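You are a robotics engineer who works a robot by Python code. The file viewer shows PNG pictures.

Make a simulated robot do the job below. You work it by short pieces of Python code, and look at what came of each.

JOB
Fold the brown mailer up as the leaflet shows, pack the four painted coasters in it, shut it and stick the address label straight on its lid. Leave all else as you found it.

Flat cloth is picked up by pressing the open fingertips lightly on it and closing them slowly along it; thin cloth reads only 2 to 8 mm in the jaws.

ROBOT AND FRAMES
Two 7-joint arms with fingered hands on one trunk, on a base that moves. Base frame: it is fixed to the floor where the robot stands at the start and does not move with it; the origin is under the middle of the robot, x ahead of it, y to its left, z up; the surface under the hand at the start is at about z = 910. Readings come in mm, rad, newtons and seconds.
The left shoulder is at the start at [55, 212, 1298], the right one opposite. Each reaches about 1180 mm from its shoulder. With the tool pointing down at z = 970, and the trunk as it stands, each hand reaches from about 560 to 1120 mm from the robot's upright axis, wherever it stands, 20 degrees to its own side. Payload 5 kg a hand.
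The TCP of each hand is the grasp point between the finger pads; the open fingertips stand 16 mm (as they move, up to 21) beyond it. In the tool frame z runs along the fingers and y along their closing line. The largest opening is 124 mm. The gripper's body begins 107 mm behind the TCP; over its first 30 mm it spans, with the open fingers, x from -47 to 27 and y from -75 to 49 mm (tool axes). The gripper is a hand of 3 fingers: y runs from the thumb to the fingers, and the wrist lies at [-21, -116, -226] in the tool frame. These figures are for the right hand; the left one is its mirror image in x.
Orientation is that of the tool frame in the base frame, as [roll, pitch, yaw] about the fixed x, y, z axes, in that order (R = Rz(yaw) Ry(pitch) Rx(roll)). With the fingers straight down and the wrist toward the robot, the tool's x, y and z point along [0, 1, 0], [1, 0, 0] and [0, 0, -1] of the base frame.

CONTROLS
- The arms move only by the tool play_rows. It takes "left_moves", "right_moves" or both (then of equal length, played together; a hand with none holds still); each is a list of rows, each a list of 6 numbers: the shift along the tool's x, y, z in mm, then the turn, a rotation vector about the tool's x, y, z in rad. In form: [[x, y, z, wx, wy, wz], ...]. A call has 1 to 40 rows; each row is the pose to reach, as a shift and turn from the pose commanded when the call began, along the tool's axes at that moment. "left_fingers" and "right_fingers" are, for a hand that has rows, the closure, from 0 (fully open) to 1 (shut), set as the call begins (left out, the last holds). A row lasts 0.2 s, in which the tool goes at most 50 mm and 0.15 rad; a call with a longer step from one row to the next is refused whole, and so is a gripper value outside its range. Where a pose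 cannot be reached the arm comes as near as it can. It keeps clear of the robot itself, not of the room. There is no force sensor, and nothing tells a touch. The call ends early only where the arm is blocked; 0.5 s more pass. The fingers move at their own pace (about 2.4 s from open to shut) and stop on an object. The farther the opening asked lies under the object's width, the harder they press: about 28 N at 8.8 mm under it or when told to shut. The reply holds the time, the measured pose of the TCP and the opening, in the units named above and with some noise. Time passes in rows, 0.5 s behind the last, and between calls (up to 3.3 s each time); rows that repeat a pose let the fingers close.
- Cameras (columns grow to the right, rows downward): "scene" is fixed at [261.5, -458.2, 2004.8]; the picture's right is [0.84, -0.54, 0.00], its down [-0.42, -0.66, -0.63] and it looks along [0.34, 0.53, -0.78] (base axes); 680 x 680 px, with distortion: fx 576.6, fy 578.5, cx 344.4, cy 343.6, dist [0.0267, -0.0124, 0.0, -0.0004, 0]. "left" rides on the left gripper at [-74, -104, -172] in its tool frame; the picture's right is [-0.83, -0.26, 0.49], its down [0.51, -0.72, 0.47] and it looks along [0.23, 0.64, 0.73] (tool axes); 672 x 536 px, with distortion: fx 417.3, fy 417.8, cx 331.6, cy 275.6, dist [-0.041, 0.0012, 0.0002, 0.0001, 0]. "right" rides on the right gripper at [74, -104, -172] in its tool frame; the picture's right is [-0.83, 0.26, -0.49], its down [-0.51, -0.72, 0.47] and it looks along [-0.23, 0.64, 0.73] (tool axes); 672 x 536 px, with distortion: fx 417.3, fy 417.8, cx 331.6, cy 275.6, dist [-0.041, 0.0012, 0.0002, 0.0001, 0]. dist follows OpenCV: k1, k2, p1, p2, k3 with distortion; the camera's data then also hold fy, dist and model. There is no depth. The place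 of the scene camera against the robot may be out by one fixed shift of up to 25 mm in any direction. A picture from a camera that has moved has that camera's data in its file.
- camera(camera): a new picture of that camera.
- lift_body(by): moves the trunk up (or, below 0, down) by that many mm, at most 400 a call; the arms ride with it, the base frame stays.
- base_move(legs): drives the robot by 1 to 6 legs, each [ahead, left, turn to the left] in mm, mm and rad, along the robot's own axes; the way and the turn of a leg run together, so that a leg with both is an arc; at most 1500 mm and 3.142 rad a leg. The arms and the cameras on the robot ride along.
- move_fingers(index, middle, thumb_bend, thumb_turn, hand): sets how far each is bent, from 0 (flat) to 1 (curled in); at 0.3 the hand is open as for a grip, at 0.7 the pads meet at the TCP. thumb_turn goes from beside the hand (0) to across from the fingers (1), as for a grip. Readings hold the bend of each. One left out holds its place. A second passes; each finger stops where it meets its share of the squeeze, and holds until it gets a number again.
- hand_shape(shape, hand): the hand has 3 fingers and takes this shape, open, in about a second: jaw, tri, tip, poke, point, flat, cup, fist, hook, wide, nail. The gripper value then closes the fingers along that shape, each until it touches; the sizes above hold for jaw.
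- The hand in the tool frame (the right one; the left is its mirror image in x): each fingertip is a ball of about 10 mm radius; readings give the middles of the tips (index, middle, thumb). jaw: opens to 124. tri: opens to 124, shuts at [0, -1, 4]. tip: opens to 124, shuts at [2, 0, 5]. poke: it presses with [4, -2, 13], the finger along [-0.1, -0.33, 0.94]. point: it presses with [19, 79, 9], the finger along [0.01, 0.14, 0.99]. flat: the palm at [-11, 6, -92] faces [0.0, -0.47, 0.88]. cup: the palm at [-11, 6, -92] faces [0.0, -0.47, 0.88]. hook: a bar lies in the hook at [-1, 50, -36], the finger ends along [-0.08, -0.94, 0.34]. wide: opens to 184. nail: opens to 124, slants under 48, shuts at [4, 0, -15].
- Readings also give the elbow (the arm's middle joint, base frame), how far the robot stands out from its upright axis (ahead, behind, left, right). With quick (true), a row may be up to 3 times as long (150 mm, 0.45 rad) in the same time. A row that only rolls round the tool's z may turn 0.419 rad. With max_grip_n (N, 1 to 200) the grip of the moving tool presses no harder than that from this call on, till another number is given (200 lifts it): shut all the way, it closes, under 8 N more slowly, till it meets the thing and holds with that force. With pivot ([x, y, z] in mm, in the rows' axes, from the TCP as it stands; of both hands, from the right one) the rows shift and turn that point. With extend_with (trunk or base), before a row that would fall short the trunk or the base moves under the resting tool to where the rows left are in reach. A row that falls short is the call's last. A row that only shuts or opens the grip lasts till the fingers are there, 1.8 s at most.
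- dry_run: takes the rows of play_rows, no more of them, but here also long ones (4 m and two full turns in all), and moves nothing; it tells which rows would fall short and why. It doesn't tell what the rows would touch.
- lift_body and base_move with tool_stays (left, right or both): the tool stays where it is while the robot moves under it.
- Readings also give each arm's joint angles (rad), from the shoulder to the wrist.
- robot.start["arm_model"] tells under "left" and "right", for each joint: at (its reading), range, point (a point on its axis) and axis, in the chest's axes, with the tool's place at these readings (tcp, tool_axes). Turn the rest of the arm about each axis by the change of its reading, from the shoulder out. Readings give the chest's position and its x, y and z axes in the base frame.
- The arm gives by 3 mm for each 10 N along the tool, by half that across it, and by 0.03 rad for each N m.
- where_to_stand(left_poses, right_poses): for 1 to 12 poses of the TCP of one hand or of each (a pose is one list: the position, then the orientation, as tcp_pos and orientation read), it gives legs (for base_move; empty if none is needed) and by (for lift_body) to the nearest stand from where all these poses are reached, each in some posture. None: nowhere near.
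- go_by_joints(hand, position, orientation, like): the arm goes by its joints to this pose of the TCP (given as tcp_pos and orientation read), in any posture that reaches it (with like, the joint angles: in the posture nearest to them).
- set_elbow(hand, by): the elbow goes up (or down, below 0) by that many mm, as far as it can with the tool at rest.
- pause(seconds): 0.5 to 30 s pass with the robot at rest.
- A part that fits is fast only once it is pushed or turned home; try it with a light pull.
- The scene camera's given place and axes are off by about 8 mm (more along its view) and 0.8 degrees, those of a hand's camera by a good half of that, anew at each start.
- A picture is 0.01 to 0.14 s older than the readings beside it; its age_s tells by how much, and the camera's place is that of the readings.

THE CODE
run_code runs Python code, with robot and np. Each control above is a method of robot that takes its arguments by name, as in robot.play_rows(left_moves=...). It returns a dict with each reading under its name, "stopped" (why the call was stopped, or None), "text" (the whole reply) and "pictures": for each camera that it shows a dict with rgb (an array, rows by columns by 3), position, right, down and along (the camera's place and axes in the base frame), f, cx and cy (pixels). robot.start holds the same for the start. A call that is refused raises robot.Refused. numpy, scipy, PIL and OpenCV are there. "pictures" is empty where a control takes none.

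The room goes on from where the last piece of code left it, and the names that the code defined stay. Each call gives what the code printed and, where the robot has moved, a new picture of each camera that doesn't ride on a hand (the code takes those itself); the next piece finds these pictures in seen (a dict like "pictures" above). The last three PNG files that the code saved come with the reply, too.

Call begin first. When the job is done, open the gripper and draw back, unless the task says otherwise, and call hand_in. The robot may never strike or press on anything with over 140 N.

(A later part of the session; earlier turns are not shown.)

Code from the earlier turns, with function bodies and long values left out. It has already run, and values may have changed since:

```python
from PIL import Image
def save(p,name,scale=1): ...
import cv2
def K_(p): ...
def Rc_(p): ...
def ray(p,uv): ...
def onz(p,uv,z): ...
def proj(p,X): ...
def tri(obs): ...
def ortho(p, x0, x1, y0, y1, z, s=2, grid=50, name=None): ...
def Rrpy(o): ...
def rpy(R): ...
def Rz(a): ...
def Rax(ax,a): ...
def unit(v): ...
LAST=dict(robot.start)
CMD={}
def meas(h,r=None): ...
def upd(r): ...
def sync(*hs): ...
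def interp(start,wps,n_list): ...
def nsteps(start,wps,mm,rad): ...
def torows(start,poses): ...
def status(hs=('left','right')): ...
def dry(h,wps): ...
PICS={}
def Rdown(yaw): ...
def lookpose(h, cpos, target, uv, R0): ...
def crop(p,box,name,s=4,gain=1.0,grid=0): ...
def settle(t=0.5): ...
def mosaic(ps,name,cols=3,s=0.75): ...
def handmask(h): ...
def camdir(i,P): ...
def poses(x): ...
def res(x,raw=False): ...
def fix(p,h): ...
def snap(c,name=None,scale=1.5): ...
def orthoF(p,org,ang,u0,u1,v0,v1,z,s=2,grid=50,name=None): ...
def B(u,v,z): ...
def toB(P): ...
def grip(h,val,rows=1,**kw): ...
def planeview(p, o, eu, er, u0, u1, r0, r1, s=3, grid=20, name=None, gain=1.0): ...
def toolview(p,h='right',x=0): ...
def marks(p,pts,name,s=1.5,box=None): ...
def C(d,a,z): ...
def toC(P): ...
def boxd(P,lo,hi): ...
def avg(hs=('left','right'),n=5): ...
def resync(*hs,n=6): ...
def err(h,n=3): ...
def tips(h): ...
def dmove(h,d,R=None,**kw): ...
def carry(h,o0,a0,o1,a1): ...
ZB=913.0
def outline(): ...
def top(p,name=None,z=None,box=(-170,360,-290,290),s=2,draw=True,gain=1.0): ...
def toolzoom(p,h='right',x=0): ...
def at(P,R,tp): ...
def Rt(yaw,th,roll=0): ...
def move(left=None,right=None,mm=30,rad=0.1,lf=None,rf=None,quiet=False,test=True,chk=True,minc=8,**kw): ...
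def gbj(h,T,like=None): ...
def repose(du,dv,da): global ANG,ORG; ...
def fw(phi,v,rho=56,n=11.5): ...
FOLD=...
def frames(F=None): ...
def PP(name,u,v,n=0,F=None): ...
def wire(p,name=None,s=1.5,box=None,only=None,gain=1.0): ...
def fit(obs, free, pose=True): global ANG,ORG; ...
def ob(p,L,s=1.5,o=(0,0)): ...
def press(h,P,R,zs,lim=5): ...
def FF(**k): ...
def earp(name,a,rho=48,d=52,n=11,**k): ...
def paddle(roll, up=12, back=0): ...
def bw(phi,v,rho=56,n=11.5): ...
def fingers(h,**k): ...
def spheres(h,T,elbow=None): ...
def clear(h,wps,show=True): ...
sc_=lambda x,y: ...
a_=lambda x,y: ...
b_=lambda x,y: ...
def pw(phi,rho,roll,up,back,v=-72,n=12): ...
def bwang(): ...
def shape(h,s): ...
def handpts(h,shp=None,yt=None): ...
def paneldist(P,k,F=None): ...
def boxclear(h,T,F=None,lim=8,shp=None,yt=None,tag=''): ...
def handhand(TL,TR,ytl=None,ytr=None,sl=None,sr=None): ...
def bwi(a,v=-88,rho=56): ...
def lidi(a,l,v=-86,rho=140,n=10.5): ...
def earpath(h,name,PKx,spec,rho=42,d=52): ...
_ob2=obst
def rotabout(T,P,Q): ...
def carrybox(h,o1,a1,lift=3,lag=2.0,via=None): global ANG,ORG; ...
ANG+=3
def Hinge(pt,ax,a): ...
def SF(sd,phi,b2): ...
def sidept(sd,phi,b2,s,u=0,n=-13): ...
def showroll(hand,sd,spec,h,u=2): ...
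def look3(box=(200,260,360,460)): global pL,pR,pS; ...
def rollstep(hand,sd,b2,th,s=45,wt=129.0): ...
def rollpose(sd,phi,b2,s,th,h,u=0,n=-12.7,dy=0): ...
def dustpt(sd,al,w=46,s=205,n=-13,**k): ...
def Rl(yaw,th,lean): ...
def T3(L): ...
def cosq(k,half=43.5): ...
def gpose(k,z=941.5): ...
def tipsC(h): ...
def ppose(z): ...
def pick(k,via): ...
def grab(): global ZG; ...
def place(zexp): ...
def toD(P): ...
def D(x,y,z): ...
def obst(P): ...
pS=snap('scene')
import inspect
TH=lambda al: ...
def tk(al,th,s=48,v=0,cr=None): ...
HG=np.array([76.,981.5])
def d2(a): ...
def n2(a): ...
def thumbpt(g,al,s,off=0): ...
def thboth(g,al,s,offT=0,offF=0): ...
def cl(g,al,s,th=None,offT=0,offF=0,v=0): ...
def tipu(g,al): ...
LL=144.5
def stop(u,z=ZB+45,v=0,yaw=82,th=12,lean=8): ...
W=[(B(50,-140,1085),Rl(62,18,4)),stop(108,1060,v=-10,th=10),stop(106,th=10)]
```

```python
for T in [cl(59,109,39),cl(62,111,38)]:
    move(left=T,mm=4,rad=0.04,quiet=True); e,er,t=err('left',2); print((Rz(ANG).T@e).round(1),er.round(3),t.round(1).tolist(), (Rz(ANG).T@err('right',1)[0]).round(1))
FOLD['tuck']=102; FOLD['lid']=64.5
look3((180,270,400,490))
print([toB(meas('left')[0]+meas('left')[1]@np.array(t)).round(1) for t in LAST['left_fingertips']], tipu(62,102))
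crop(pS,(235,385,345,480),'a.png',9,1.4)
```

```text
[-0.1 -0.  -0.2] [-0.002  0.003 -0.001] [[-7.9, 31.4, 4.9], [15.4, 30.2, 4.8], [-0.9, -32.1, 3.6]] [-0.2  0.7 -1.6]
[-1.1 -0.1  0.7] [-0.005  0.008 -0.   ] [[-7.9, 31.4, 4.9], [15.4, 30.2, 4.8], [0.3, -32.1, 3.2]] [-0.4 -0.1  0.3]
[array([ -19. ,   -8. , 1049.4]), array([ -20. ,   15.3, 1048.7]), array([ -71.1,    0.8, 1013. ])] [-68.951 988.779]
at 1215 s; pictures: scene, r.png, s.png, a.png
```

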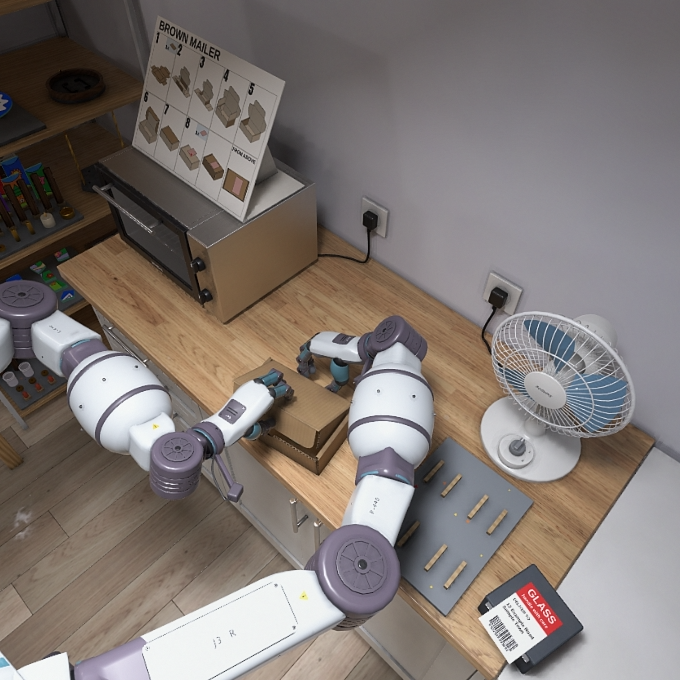

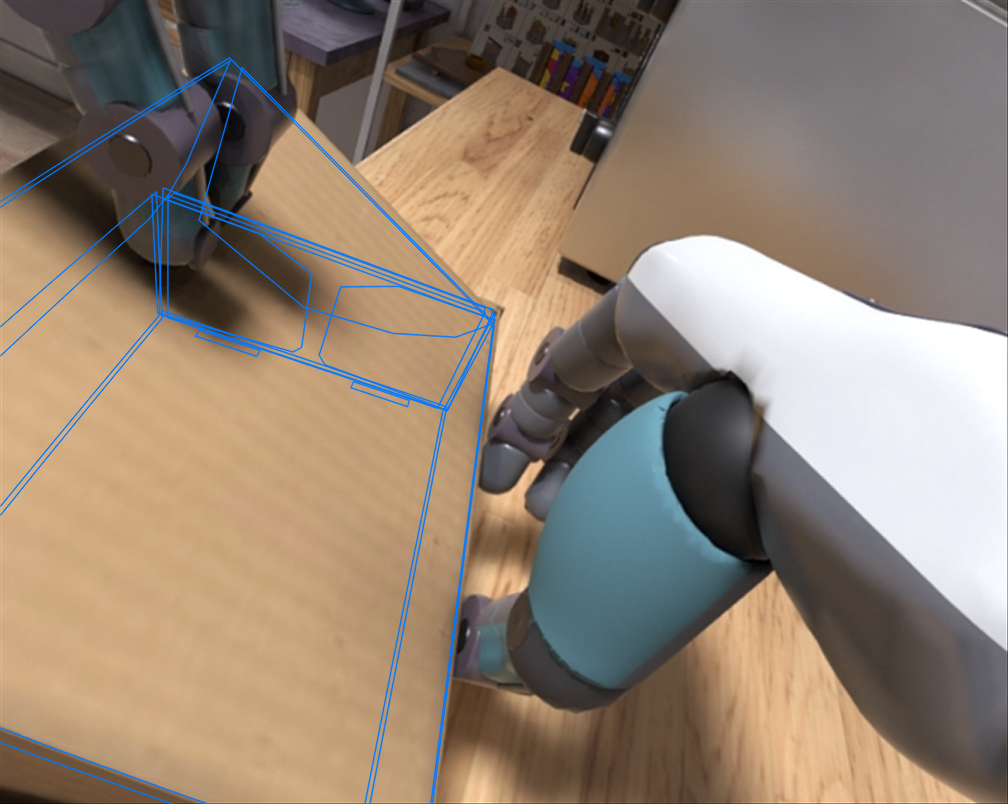

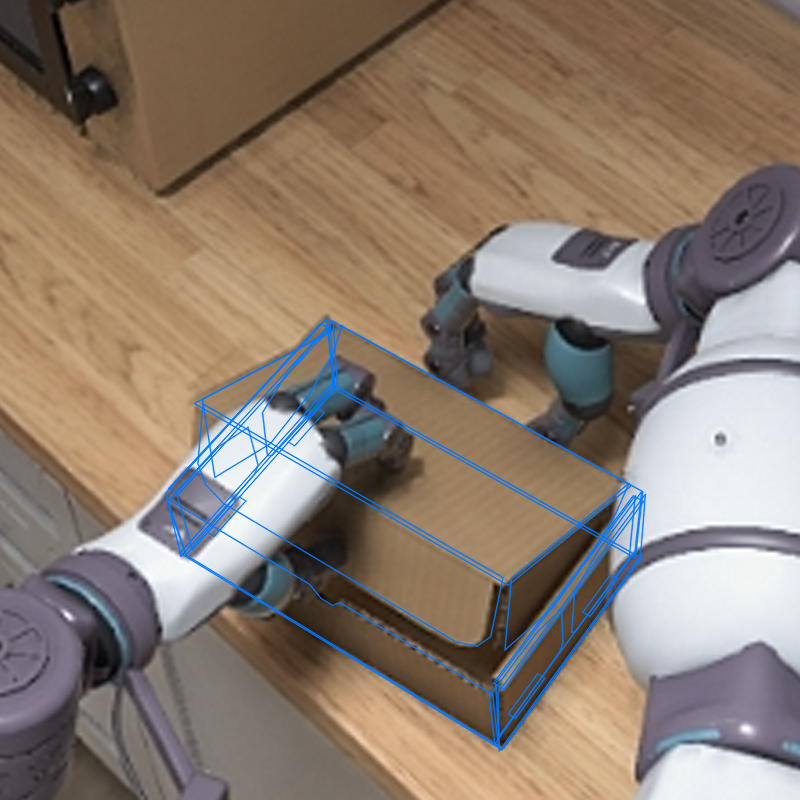

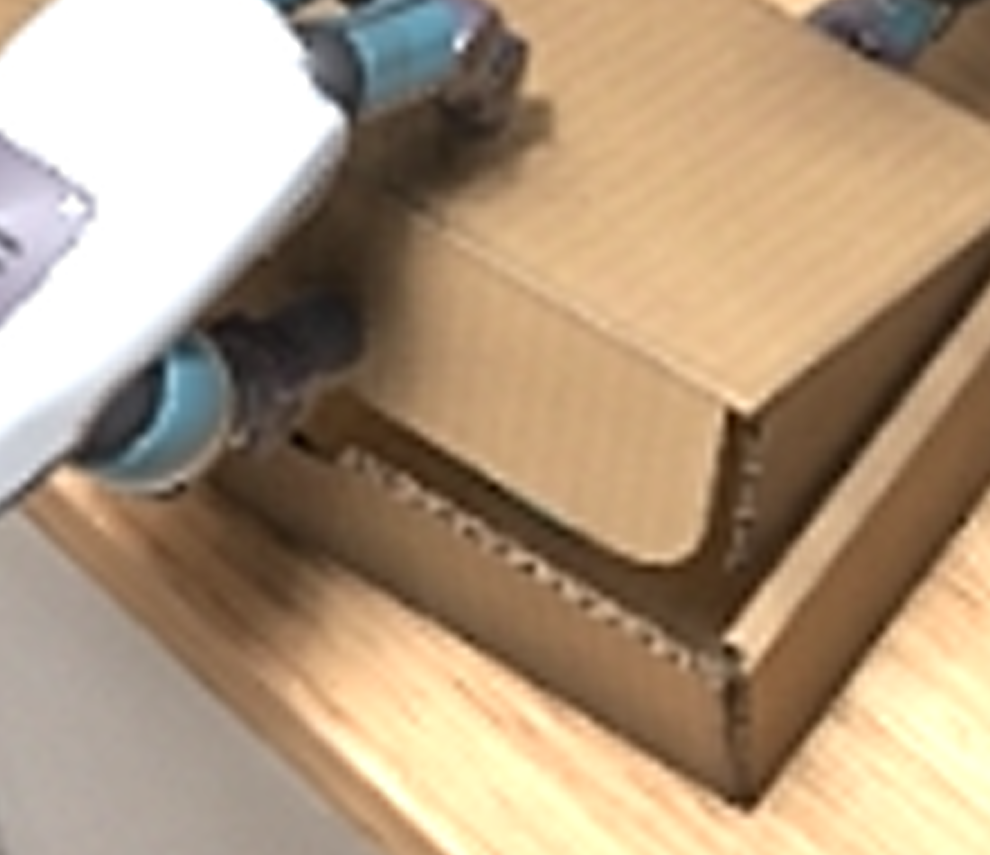

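View l.png

```text
The path l.png is not an absolute path, it should start with `/`. Maybe you meant /l.png?
```

```python
for T in [cl(64,111,38),cl(66,110,37),cl(69,108,36)]:
    move(left=T,mm=3,rad=0.04,quiet=True); e,er,t=err('left',2); print((Rz(ANG).T@e).round(1),er.round(3),t.round(1).tolist(), (Rz(ANG).T@err('right',1)[0]).round(1))
FOLD['tuck']=100; FOLD['lid']=71.5
pL=snap('left'); pS=snap('scene')
print([toB(meas('left')[0]+meas('left')[1]@np.array(t)).round(1) for t in LAST['left_fingertips']], tipu(69,100))
crop(pS,(235,385,345,480),'a.png',9,1.4); wire(pL,'l.png',only=['lid','tuck','front']); crop(pL,(200,200,672,536),'b.png',2.2,1.3)
```

```text
[-1.6 -0.1  0.2] [ 0.     0.004 -0.005] [[-7.9, 31.4, 4.9], [15.4, 30.2, 4.8], [-0.2, -32.4, 4.0]] [-0.5 -0.3  0.4]
[-1.  -0.4  1.1] [-0.001  0.005 -0.002] [[-7.9, 31.4, 4.9], [15.4, 30.2, 4.8], [-0.2, -32.4, 4.0]] [-0.3 -0.4  0.4]
[-1.1 -1.1  0.7] [-0.006  0.003 -0.001] [[-7.9, 31.4, 4.9], [15.4, 30.2, 4.8], [0.3, -32.3, 4.0]] [-0.4 -0.3  0.3]
[array([ -25.8,   -8.9, 1037.2]), array([ -26.7,   14.4, 1036.4]), array([-75. ,  -0.8, 996.7])] [-70.923 971.442]
at 1223 s; pictures: scene, a.png, l.png, b.png
```

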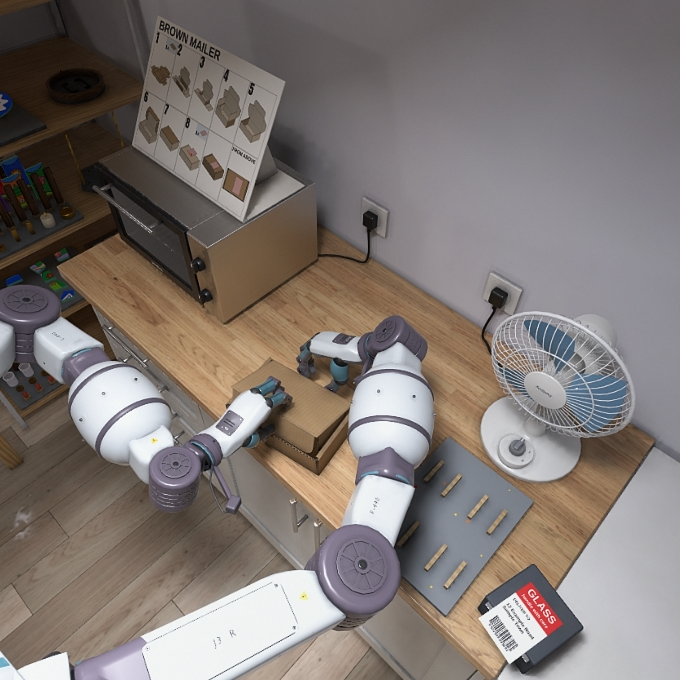

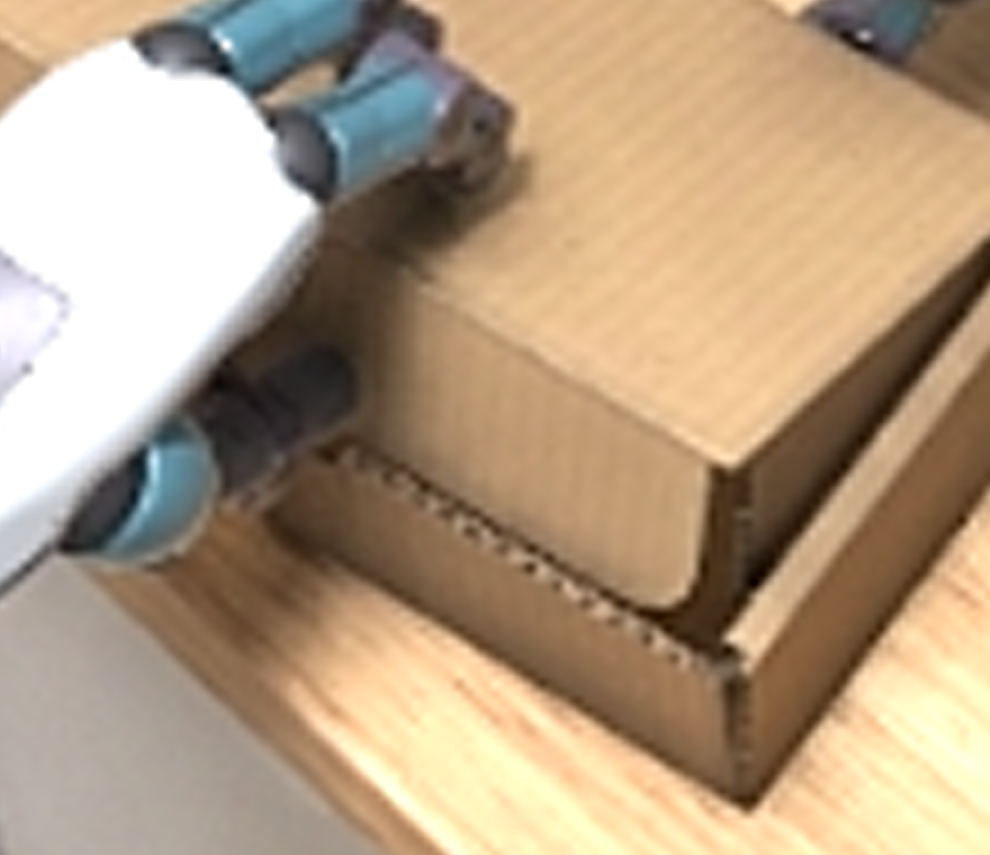

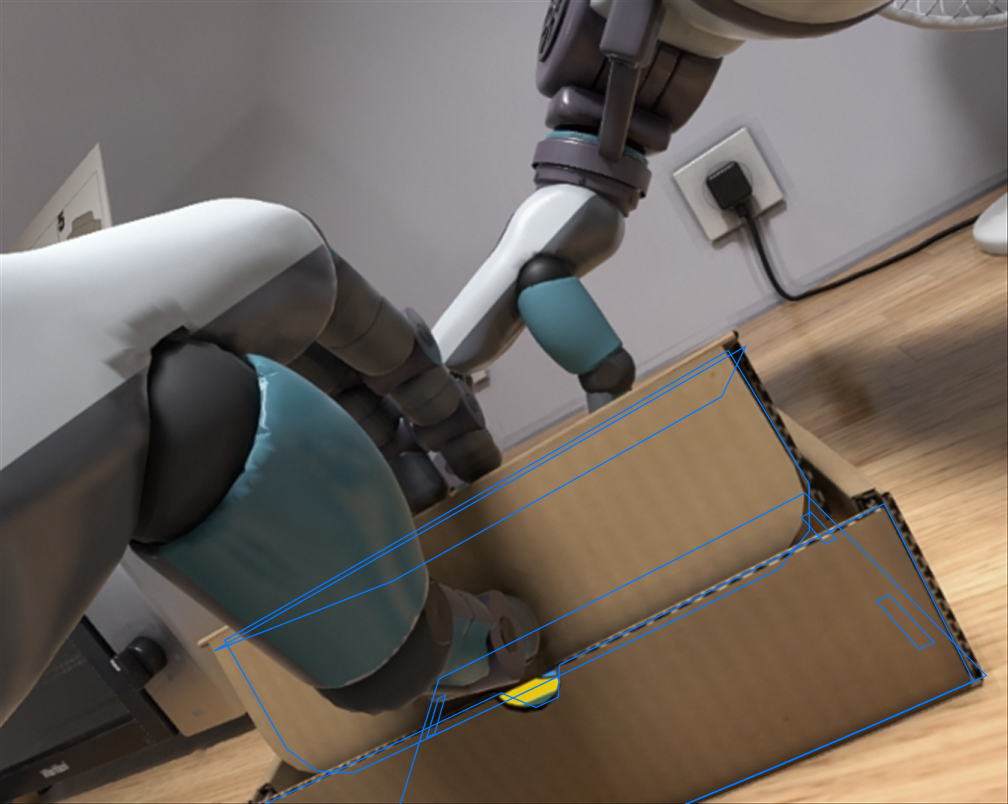

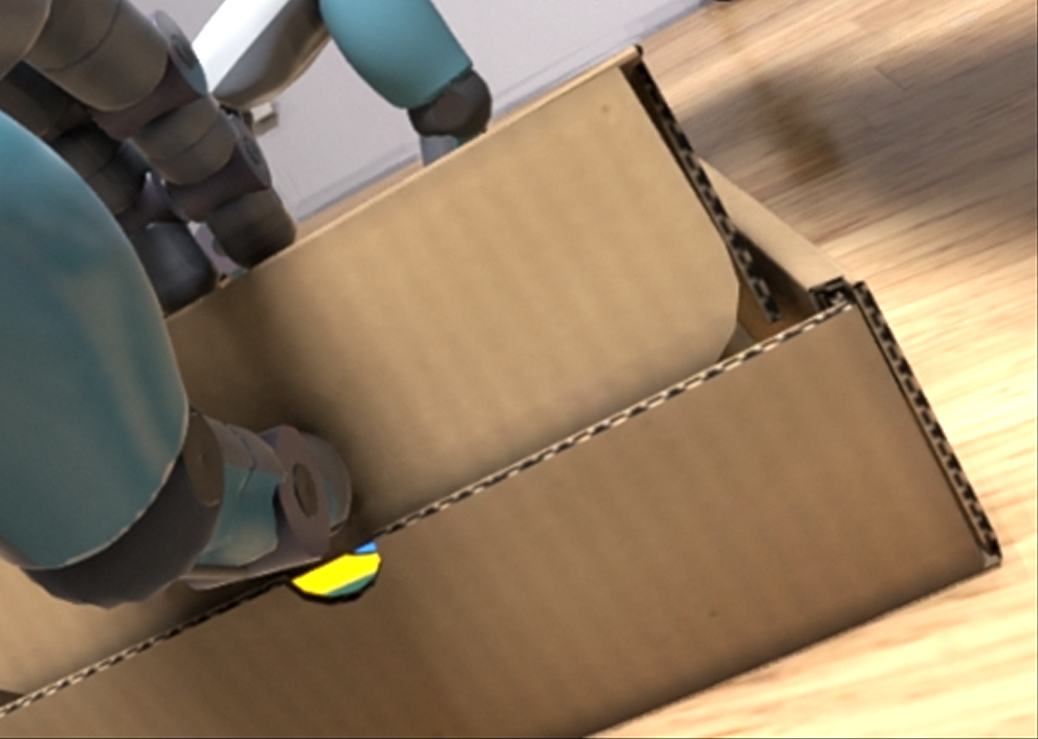

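```python
FFt=np.array([0.0,30.8,4.85]); TT=np.array([0.3,-32.3,4.0])
def cf(g,r,th,off=0,v=0):
    F=HG+(LL-r)*d2(g)+(12.0+off)*n2(g); return at(B(F[0],v,F[1]),Rt(0,th),FFt)
def tipsB(h): return [toB(meas(h)[0]+meas(h)[1]@np.array(t)).round(1).tolist() for t in LAST[h+'_fingertips']]
W=[at(B(-74,0,995),Rt(0,36),TT),cf(73,31,30),cf(77,30,21)]
for T in W:
    print('plan thumb',toB(T[0]+T[1]@TT).round(1),'fingers',toB(T[0]+T[1]@FFt).round(1))
for T in W:
    move(left=T,mm=3,rad=0.04,quiet=True); e,er,t=err('left',2); print((Rz(ANG).T@e).round(1),er.round(3),tipsB('left'), (Rz(ANG).T@err('right',1)[0]).round(1))
FOLD['tuck']=90; FOLD['lid']=79.5
pL=snap('left'); pS=snap('scene')
crop(pS,(215,345,365,485),'a.png',7,1.4); wire(pL,'l.png',only=['lid','tuck','front'])
```

```text
plan thumb [-74.   0. 995.] fingers [ -22.5   -0.3 1031.4]
plan thumb [-84.1   0.3 995.3] fingers [ -29.     0.  1026.2]
plan thumb [-92.1   0.3 997.1] fingers [ -32.9    0.  1018.9]
[-1.3 -1.4  1.3] [-0.002  0.    -0.002] [[-23.2, -9.6, 1033.0], [-23.5, 13.3, 1032.5], [-75.2, -2.1, 997.5]] [-0.4 -0.3  0.4]
[-0.7 -0.4 -0. ] [ 0.001 -0.002 -0.001] [[-30.3, -8.1, 1025.1], [-29.4, 14.8, 1026.8], [-84.4, -0.1, 995.2]] [ 1.  -0.7  0.3]
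[-0.4 -0.8  0.7] [ 0.004 -0.002 -0.001] [[-33.1, -9.8, 1019.4], [-33.1, 15.0, 1019.1], [-92.0, -0.4, 997.6]] [ 0.9 -0.8  0.6]
at 1230 s; pictures: scene, a.png, l.png
```

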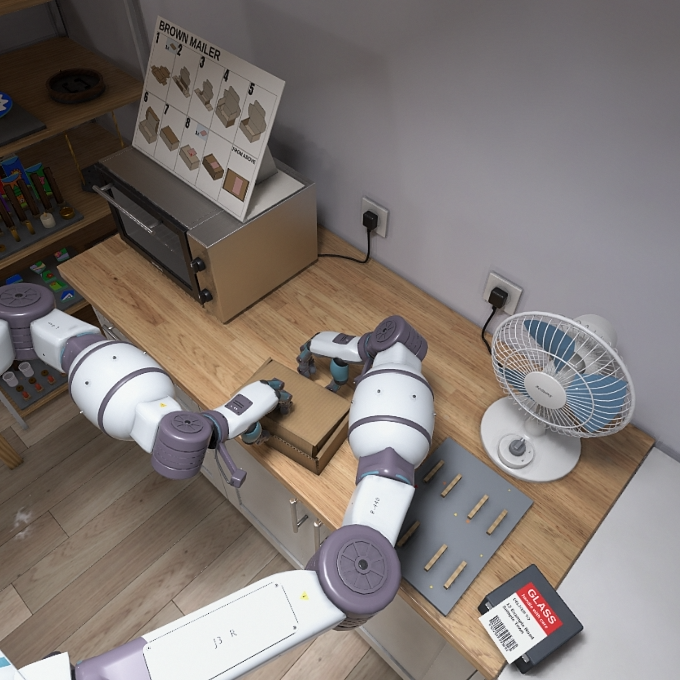

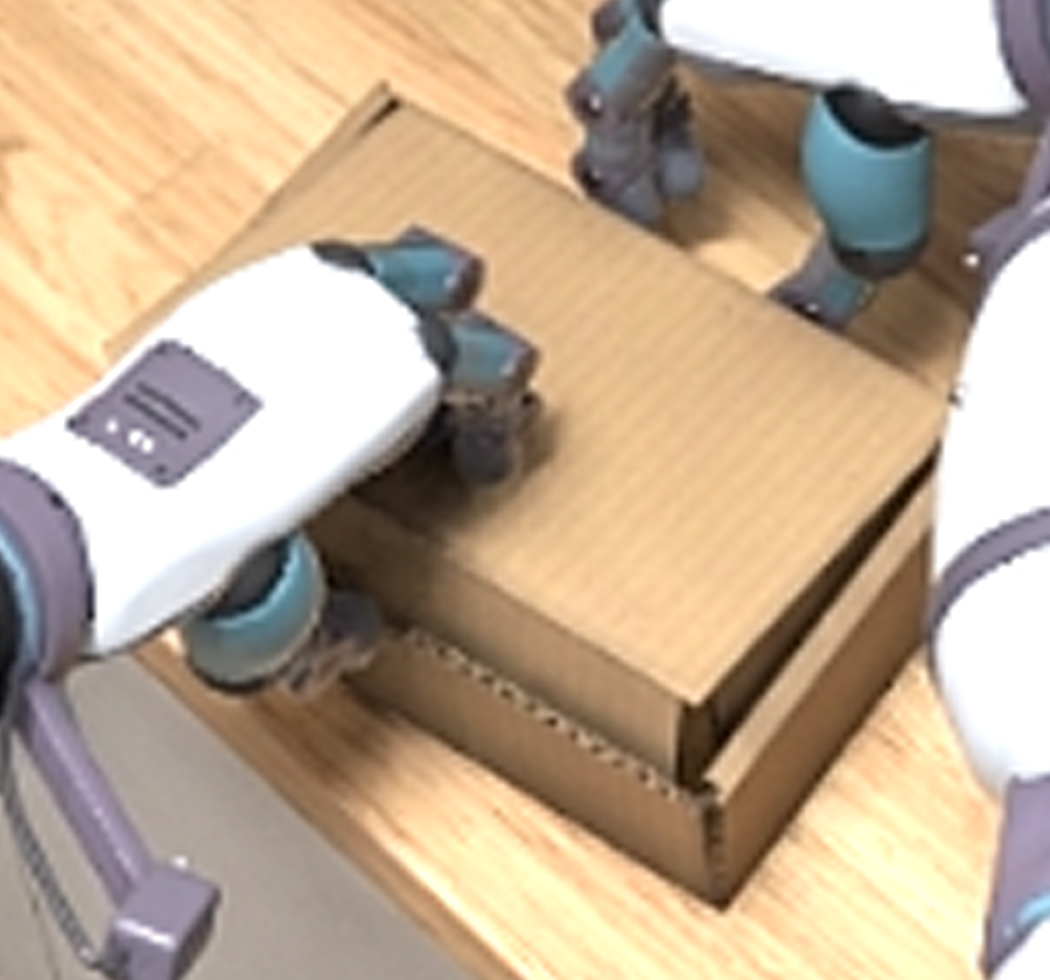

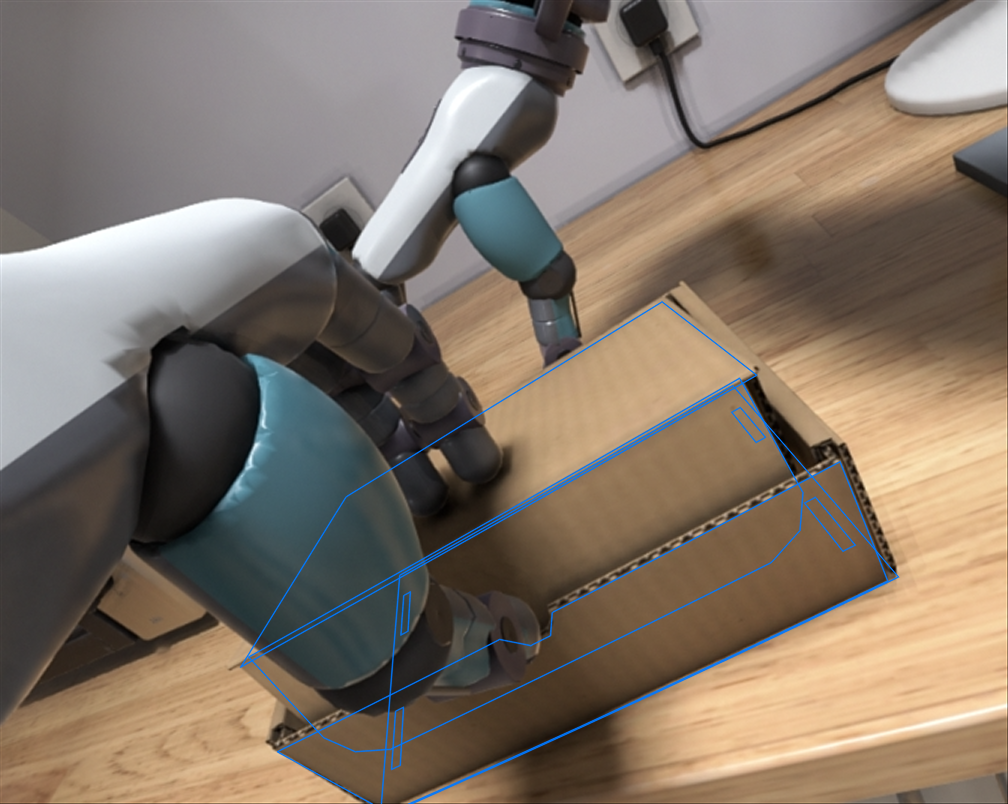

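```python
for T in [cf(81,29,14),cf(85,28,8),cf(88,28,6),cf(90,28,5),cf(91.5,28,5)]:
    move(left=T,mm=3,rad=0.04,quiet=True); e,er,t=err('left',2); print((Rz(ANG).T@e).round(1),er.round(3),tipsB('left'), (Rz(ANG).T@err('right',1)[0]).round(1))
    if e[2]>4: break
FOLD['tuck']=88; FOLD['lid']=93
pL=snap('left'); pS=snap('scene'); pR=snap('right')
crop(pS,(215,345,365,485),'a.png',7,1.4); crop(pL,(0,0,672,536),'l.png',1.5); crop(pR,(0,0,672,536),'r.png',1.5)
```

```text
[-0.2 -0.5  1.3] [-0.002 -0.001 -0.002] [[-36.3, -9.5, 1012.4], [-37.0, 15.7, 1012.2], [-97.4, -0.2, 998.2]] [ 0.8 -0.8  0.2]
[ 0.2 -1.4 -0.3] [ 0.003 -0.007 -0.001] [[-38.9, -10.3, 1003.0], [-40.1, 14.9, 1004.2], [-101.2, -1.0, 994.8]] [ 0.9 -0.7  0.3]
[-0.4 -0.8 -0.6] [0.    0.002 0.001] [[-40.3, -9.7, 996.6], [-39.5, 15.4, 996.8], [-102.9, -0.6, 991.1]] [ 0.9 -0.8  0.5]
[ 0.7 -0.2 -0.6] [ 0.002 -0.002 -0.   ] [[-39.8, -9.1, 992.6], [-41.0, 13.9, 992.9], [-102.4, 0.1, 988.0]] [ 0.9 -0.7  0.5]
[-0.6  0.7  0.9] [ 0.003 -0.004 -0.   ] [[-42.6, -7.9, 990.9], [-42.2, 15.1, 990.9], [-104.0, 0.9, 986.4]] [ 0.9 -0.8  0.4]
at 1242 s; pictures: scene, a.png, l.png, r.png
```

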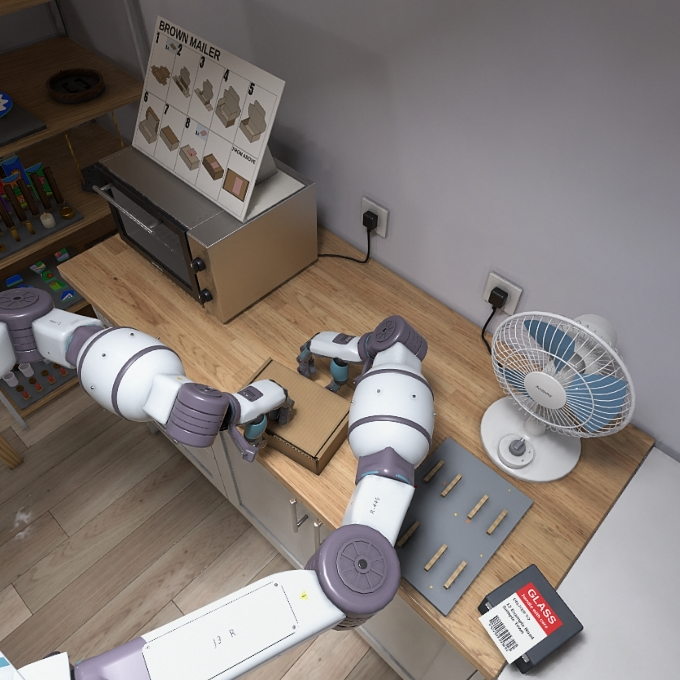

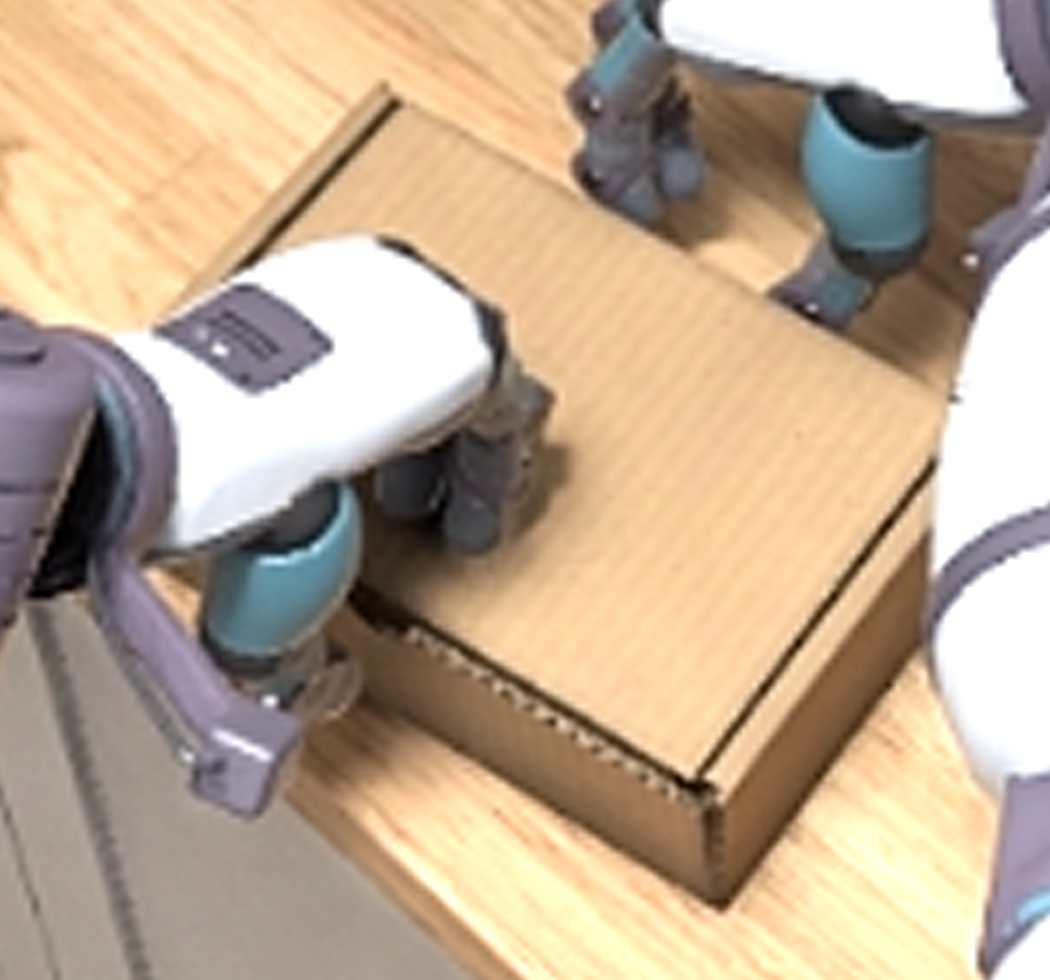

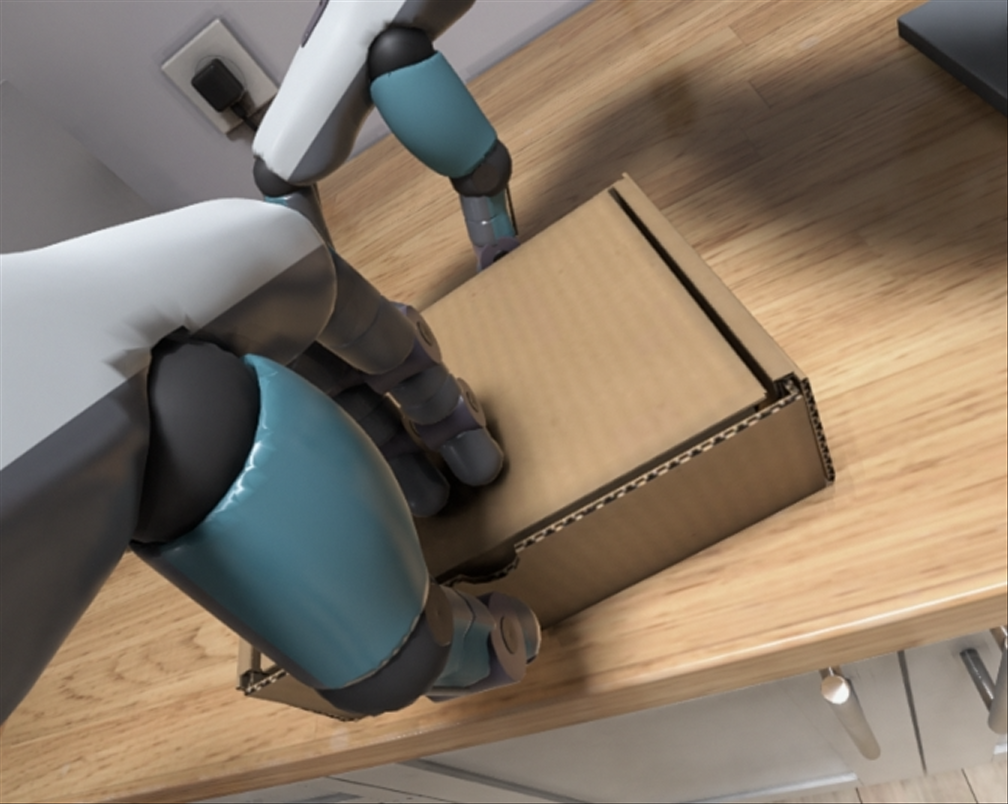

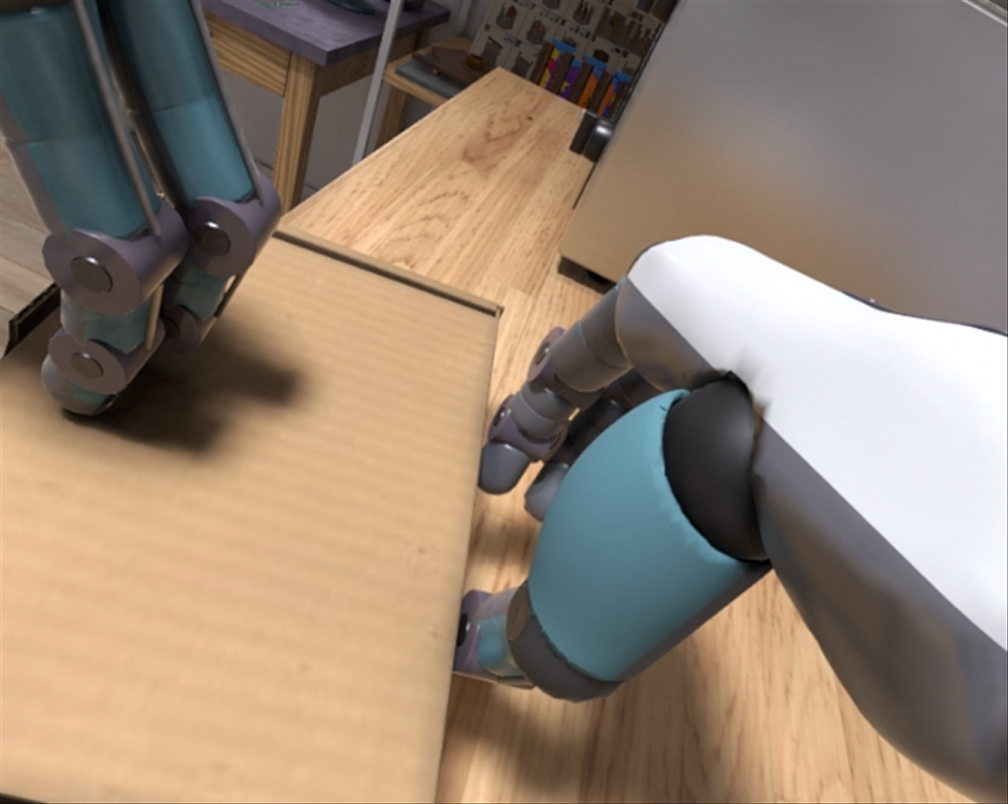

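```python
W=[stop(106,ZB+48,th=10,lean=11),stop(108,1060,v=-10,th=10),(B(50,-140,1085),Rl(62,18,4)),(B(-10,-225,1058),Rt(47,30))]
for T in W: print(handhand(CMD['left'],T))
move(right=W,mm=15,rad=0.06)
print((Rz(ANG).T@err('left',2)[0]).round(1),tipsB('left'))
settle(20)
pR0=snap('right'); pL0=snap('left')
P,R=CMD['left']
move(left=[(P+[0,0,8],R),(P+[0,0,30],R)],mm=3)
settle(5)
pL=snap('left'); pS=snap('scene'); pR=snap('right')
Image.fromarray(np.hstack([crop(pR0,(0,120,320,430),None,2.4),crop(pR,(0,120,320,430),None,2.4)])).save('a.png'); crop(pL,(0,0,672,536),'l.png',1.5)
```

```text
(101, 'pipI', 'tmeta')
(99, 'pipM', 'tipI')
(102, 'mcpI', 'dipI')
(158, 'mcpI', 'dipI')
 right pos [ 614.5  -62.9 1056.5] err [ 1.5 -0.6 -1.5] rot [-0.004  0.003 -0.   ] w 40.8 elb [248.7, -577.6, 1219.1] q [ 1.42  1.24 -1.13  1.77  2.18 -0.54 -0.88]
[-0.3  0.7 -0.3] [[-41.1, -8.3, 990.5], [-41.9, 15.2, 989.6], [-103.6, 1.0, 985.3]]
 left pos [ 461.9  115.1 1022.5] err [-0.6 -1.  -0.1] rot [ 0.002 -0.002 -0.   ] w 42.5 elb [145.5, 473.3, 1162.4] q [ 1.64  0.41 -1.38  2.02  0.6  -1.76  1.51]
at 1277 s; pictures: scene, a.png, l.png
```

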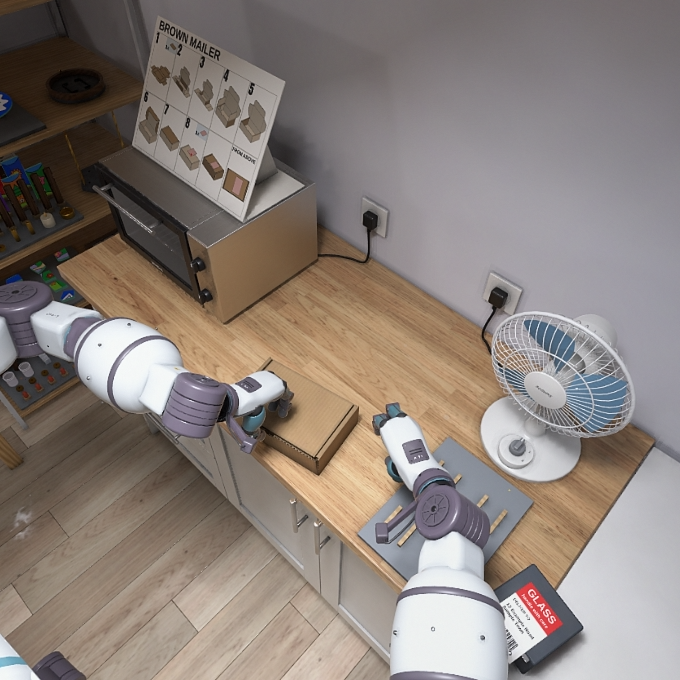

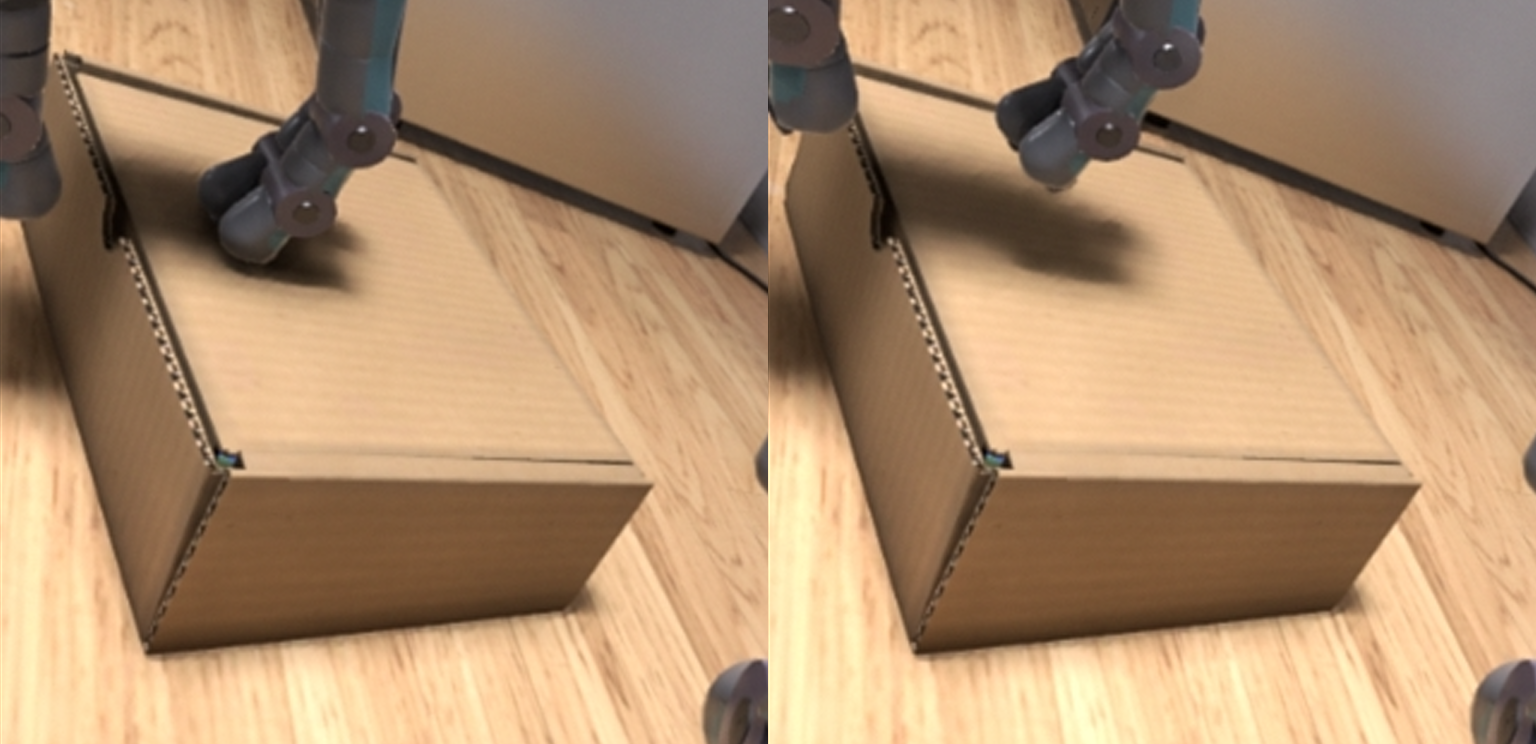

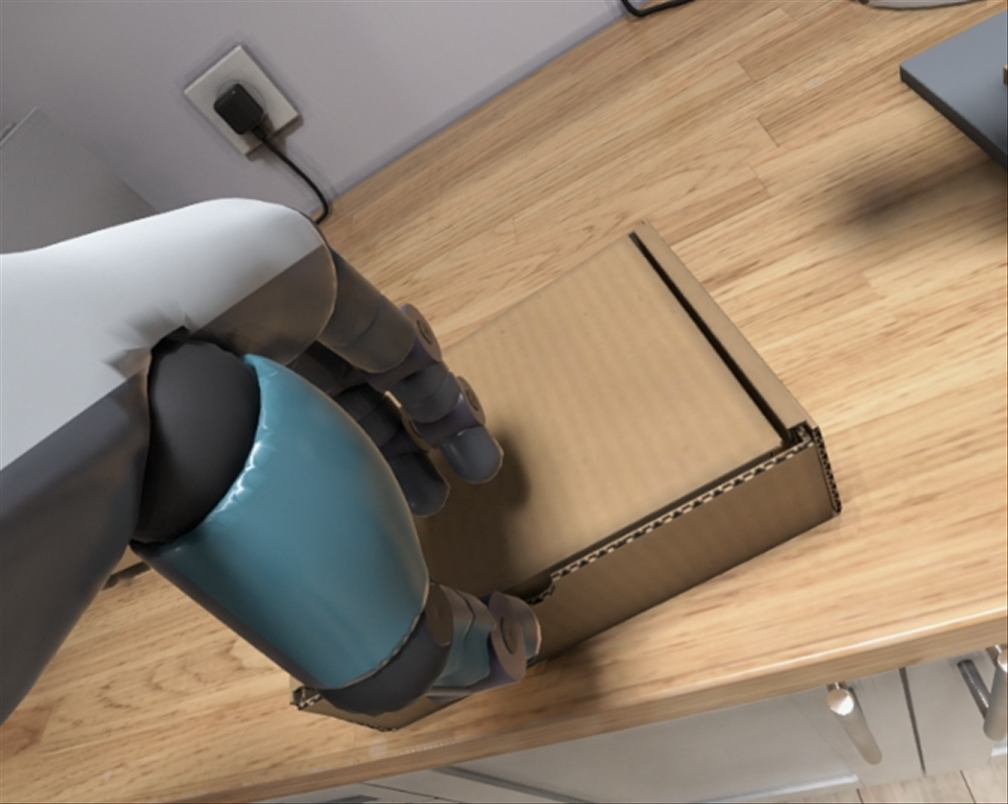

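```python
crop(pS,(120,10,300,230),'a.png',5)
```

```text
at 1277 s; pictures: a.png
```

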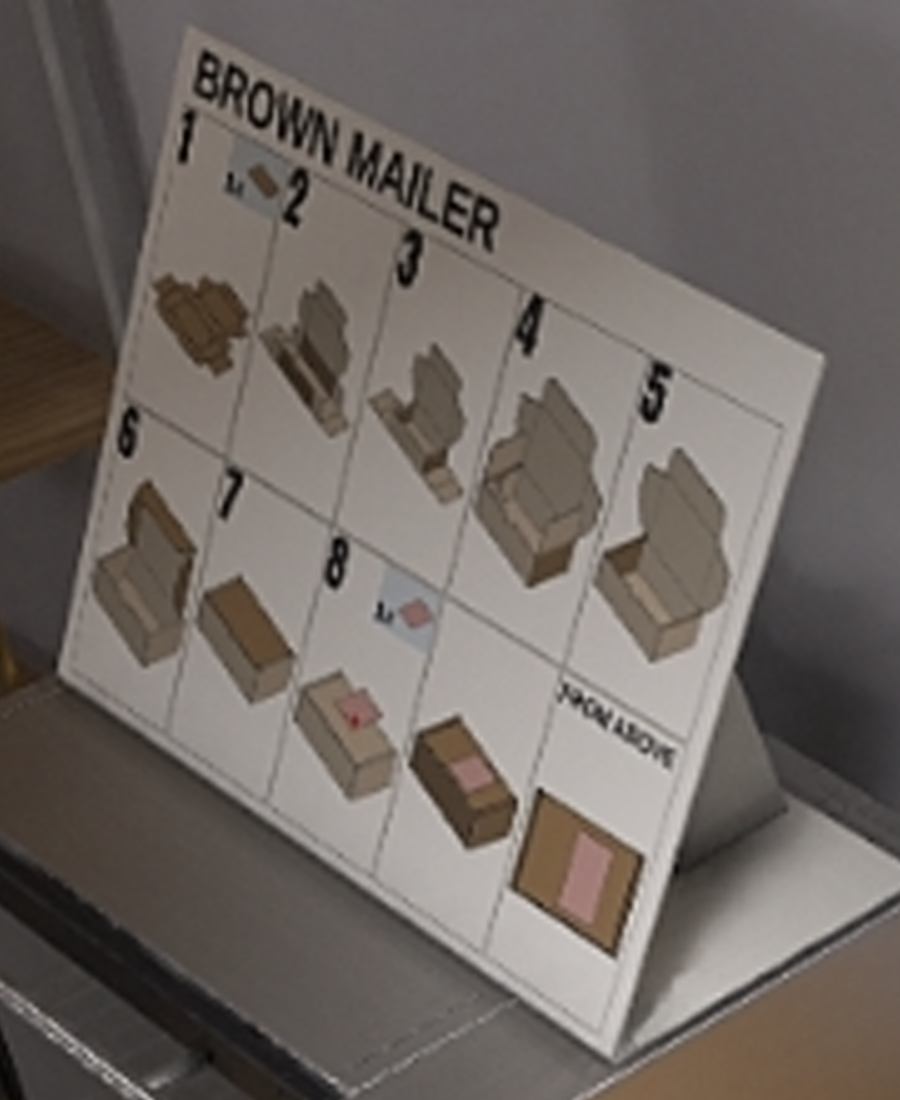

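```python
print(list(PICS)); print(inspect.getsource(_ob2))
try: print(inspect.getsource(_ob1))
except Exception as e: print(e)
Hm=cv2.getPerspectiveTransform(np.float32([(540,788),(643,853),(617,955),(513,885)]),np.float32([(-117,76),(117,76),(117,-76),(-117,-76)]))
print(cv2.perspectiveTransform(np.float32([[(580,828),(612,848),(590,925),(559,904)]]),Hm))
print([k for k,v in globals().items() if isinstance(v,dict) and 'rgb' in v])
```

```text
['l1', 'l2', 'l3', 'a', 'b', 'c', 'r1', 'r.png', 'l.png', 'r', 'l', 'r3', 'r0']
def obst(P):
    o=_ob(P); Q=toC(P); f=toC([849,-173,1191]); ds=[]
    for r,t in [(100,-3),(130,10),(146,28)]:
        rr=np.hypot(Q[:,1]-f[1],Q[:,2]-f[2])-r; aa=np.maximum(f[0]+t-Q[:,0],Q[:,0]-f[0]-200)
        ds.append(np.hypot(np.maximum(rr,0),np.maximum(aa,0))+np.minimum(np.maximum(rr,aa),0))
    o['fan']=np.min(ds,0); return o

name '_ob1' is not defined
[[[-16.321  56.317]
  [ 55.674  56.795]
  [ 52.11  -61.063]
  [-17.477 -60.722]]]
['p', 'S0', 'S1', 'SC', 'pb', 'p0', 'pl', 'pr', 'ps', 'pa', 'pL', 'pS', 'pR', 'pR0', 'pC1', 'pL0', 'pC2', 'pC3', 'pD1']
at 1277 s; pictures: none, as the robot has not moved
```

```python
Image.fromarray(np.vstack([np.hstack([PICS[k]['rgb'][:536,:672] for k in ('l1','l2','l3')]),np.hstack([PICS[k]['rgb'][:536,:672] for k in ('a','b','c')])])).save('a.png')
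```

```text
at 1277 s; pictures: none, as the robot has not moved
```

```python
im=np.vstack([np.hstack([PICS[k]['rgb'][:536,:672] for k in ('l1','l2','l3')]),np.hstack([PICS[k]['rgb'][:536,:672] for k in ('a','b','c')])])
print(im.shape)
Image.fromarray(im).resize((1512,804)).save('m1.png')
```

```text
(1072, 2016, 3)
at 1277 s; pictures: m1.png
```

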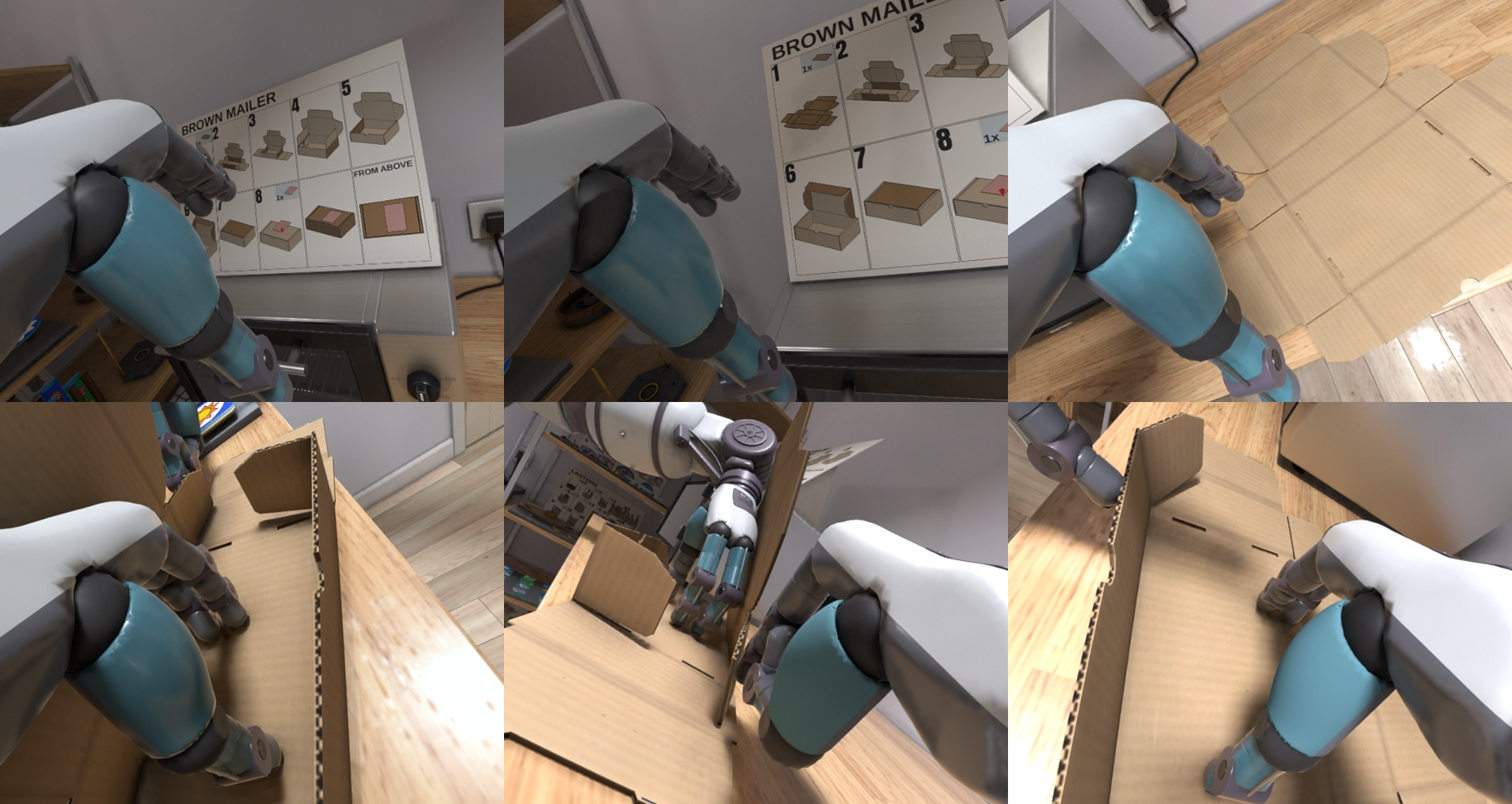

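```python
crop(PICS['l1'],(465,245,580,330),'m2.png',10,1.8)
crop(PICS['l1'],(335,235,490,345),'m3.png',8,1.8)
```

```text
at 1277 s; pictures: m2.png, m3.png
```

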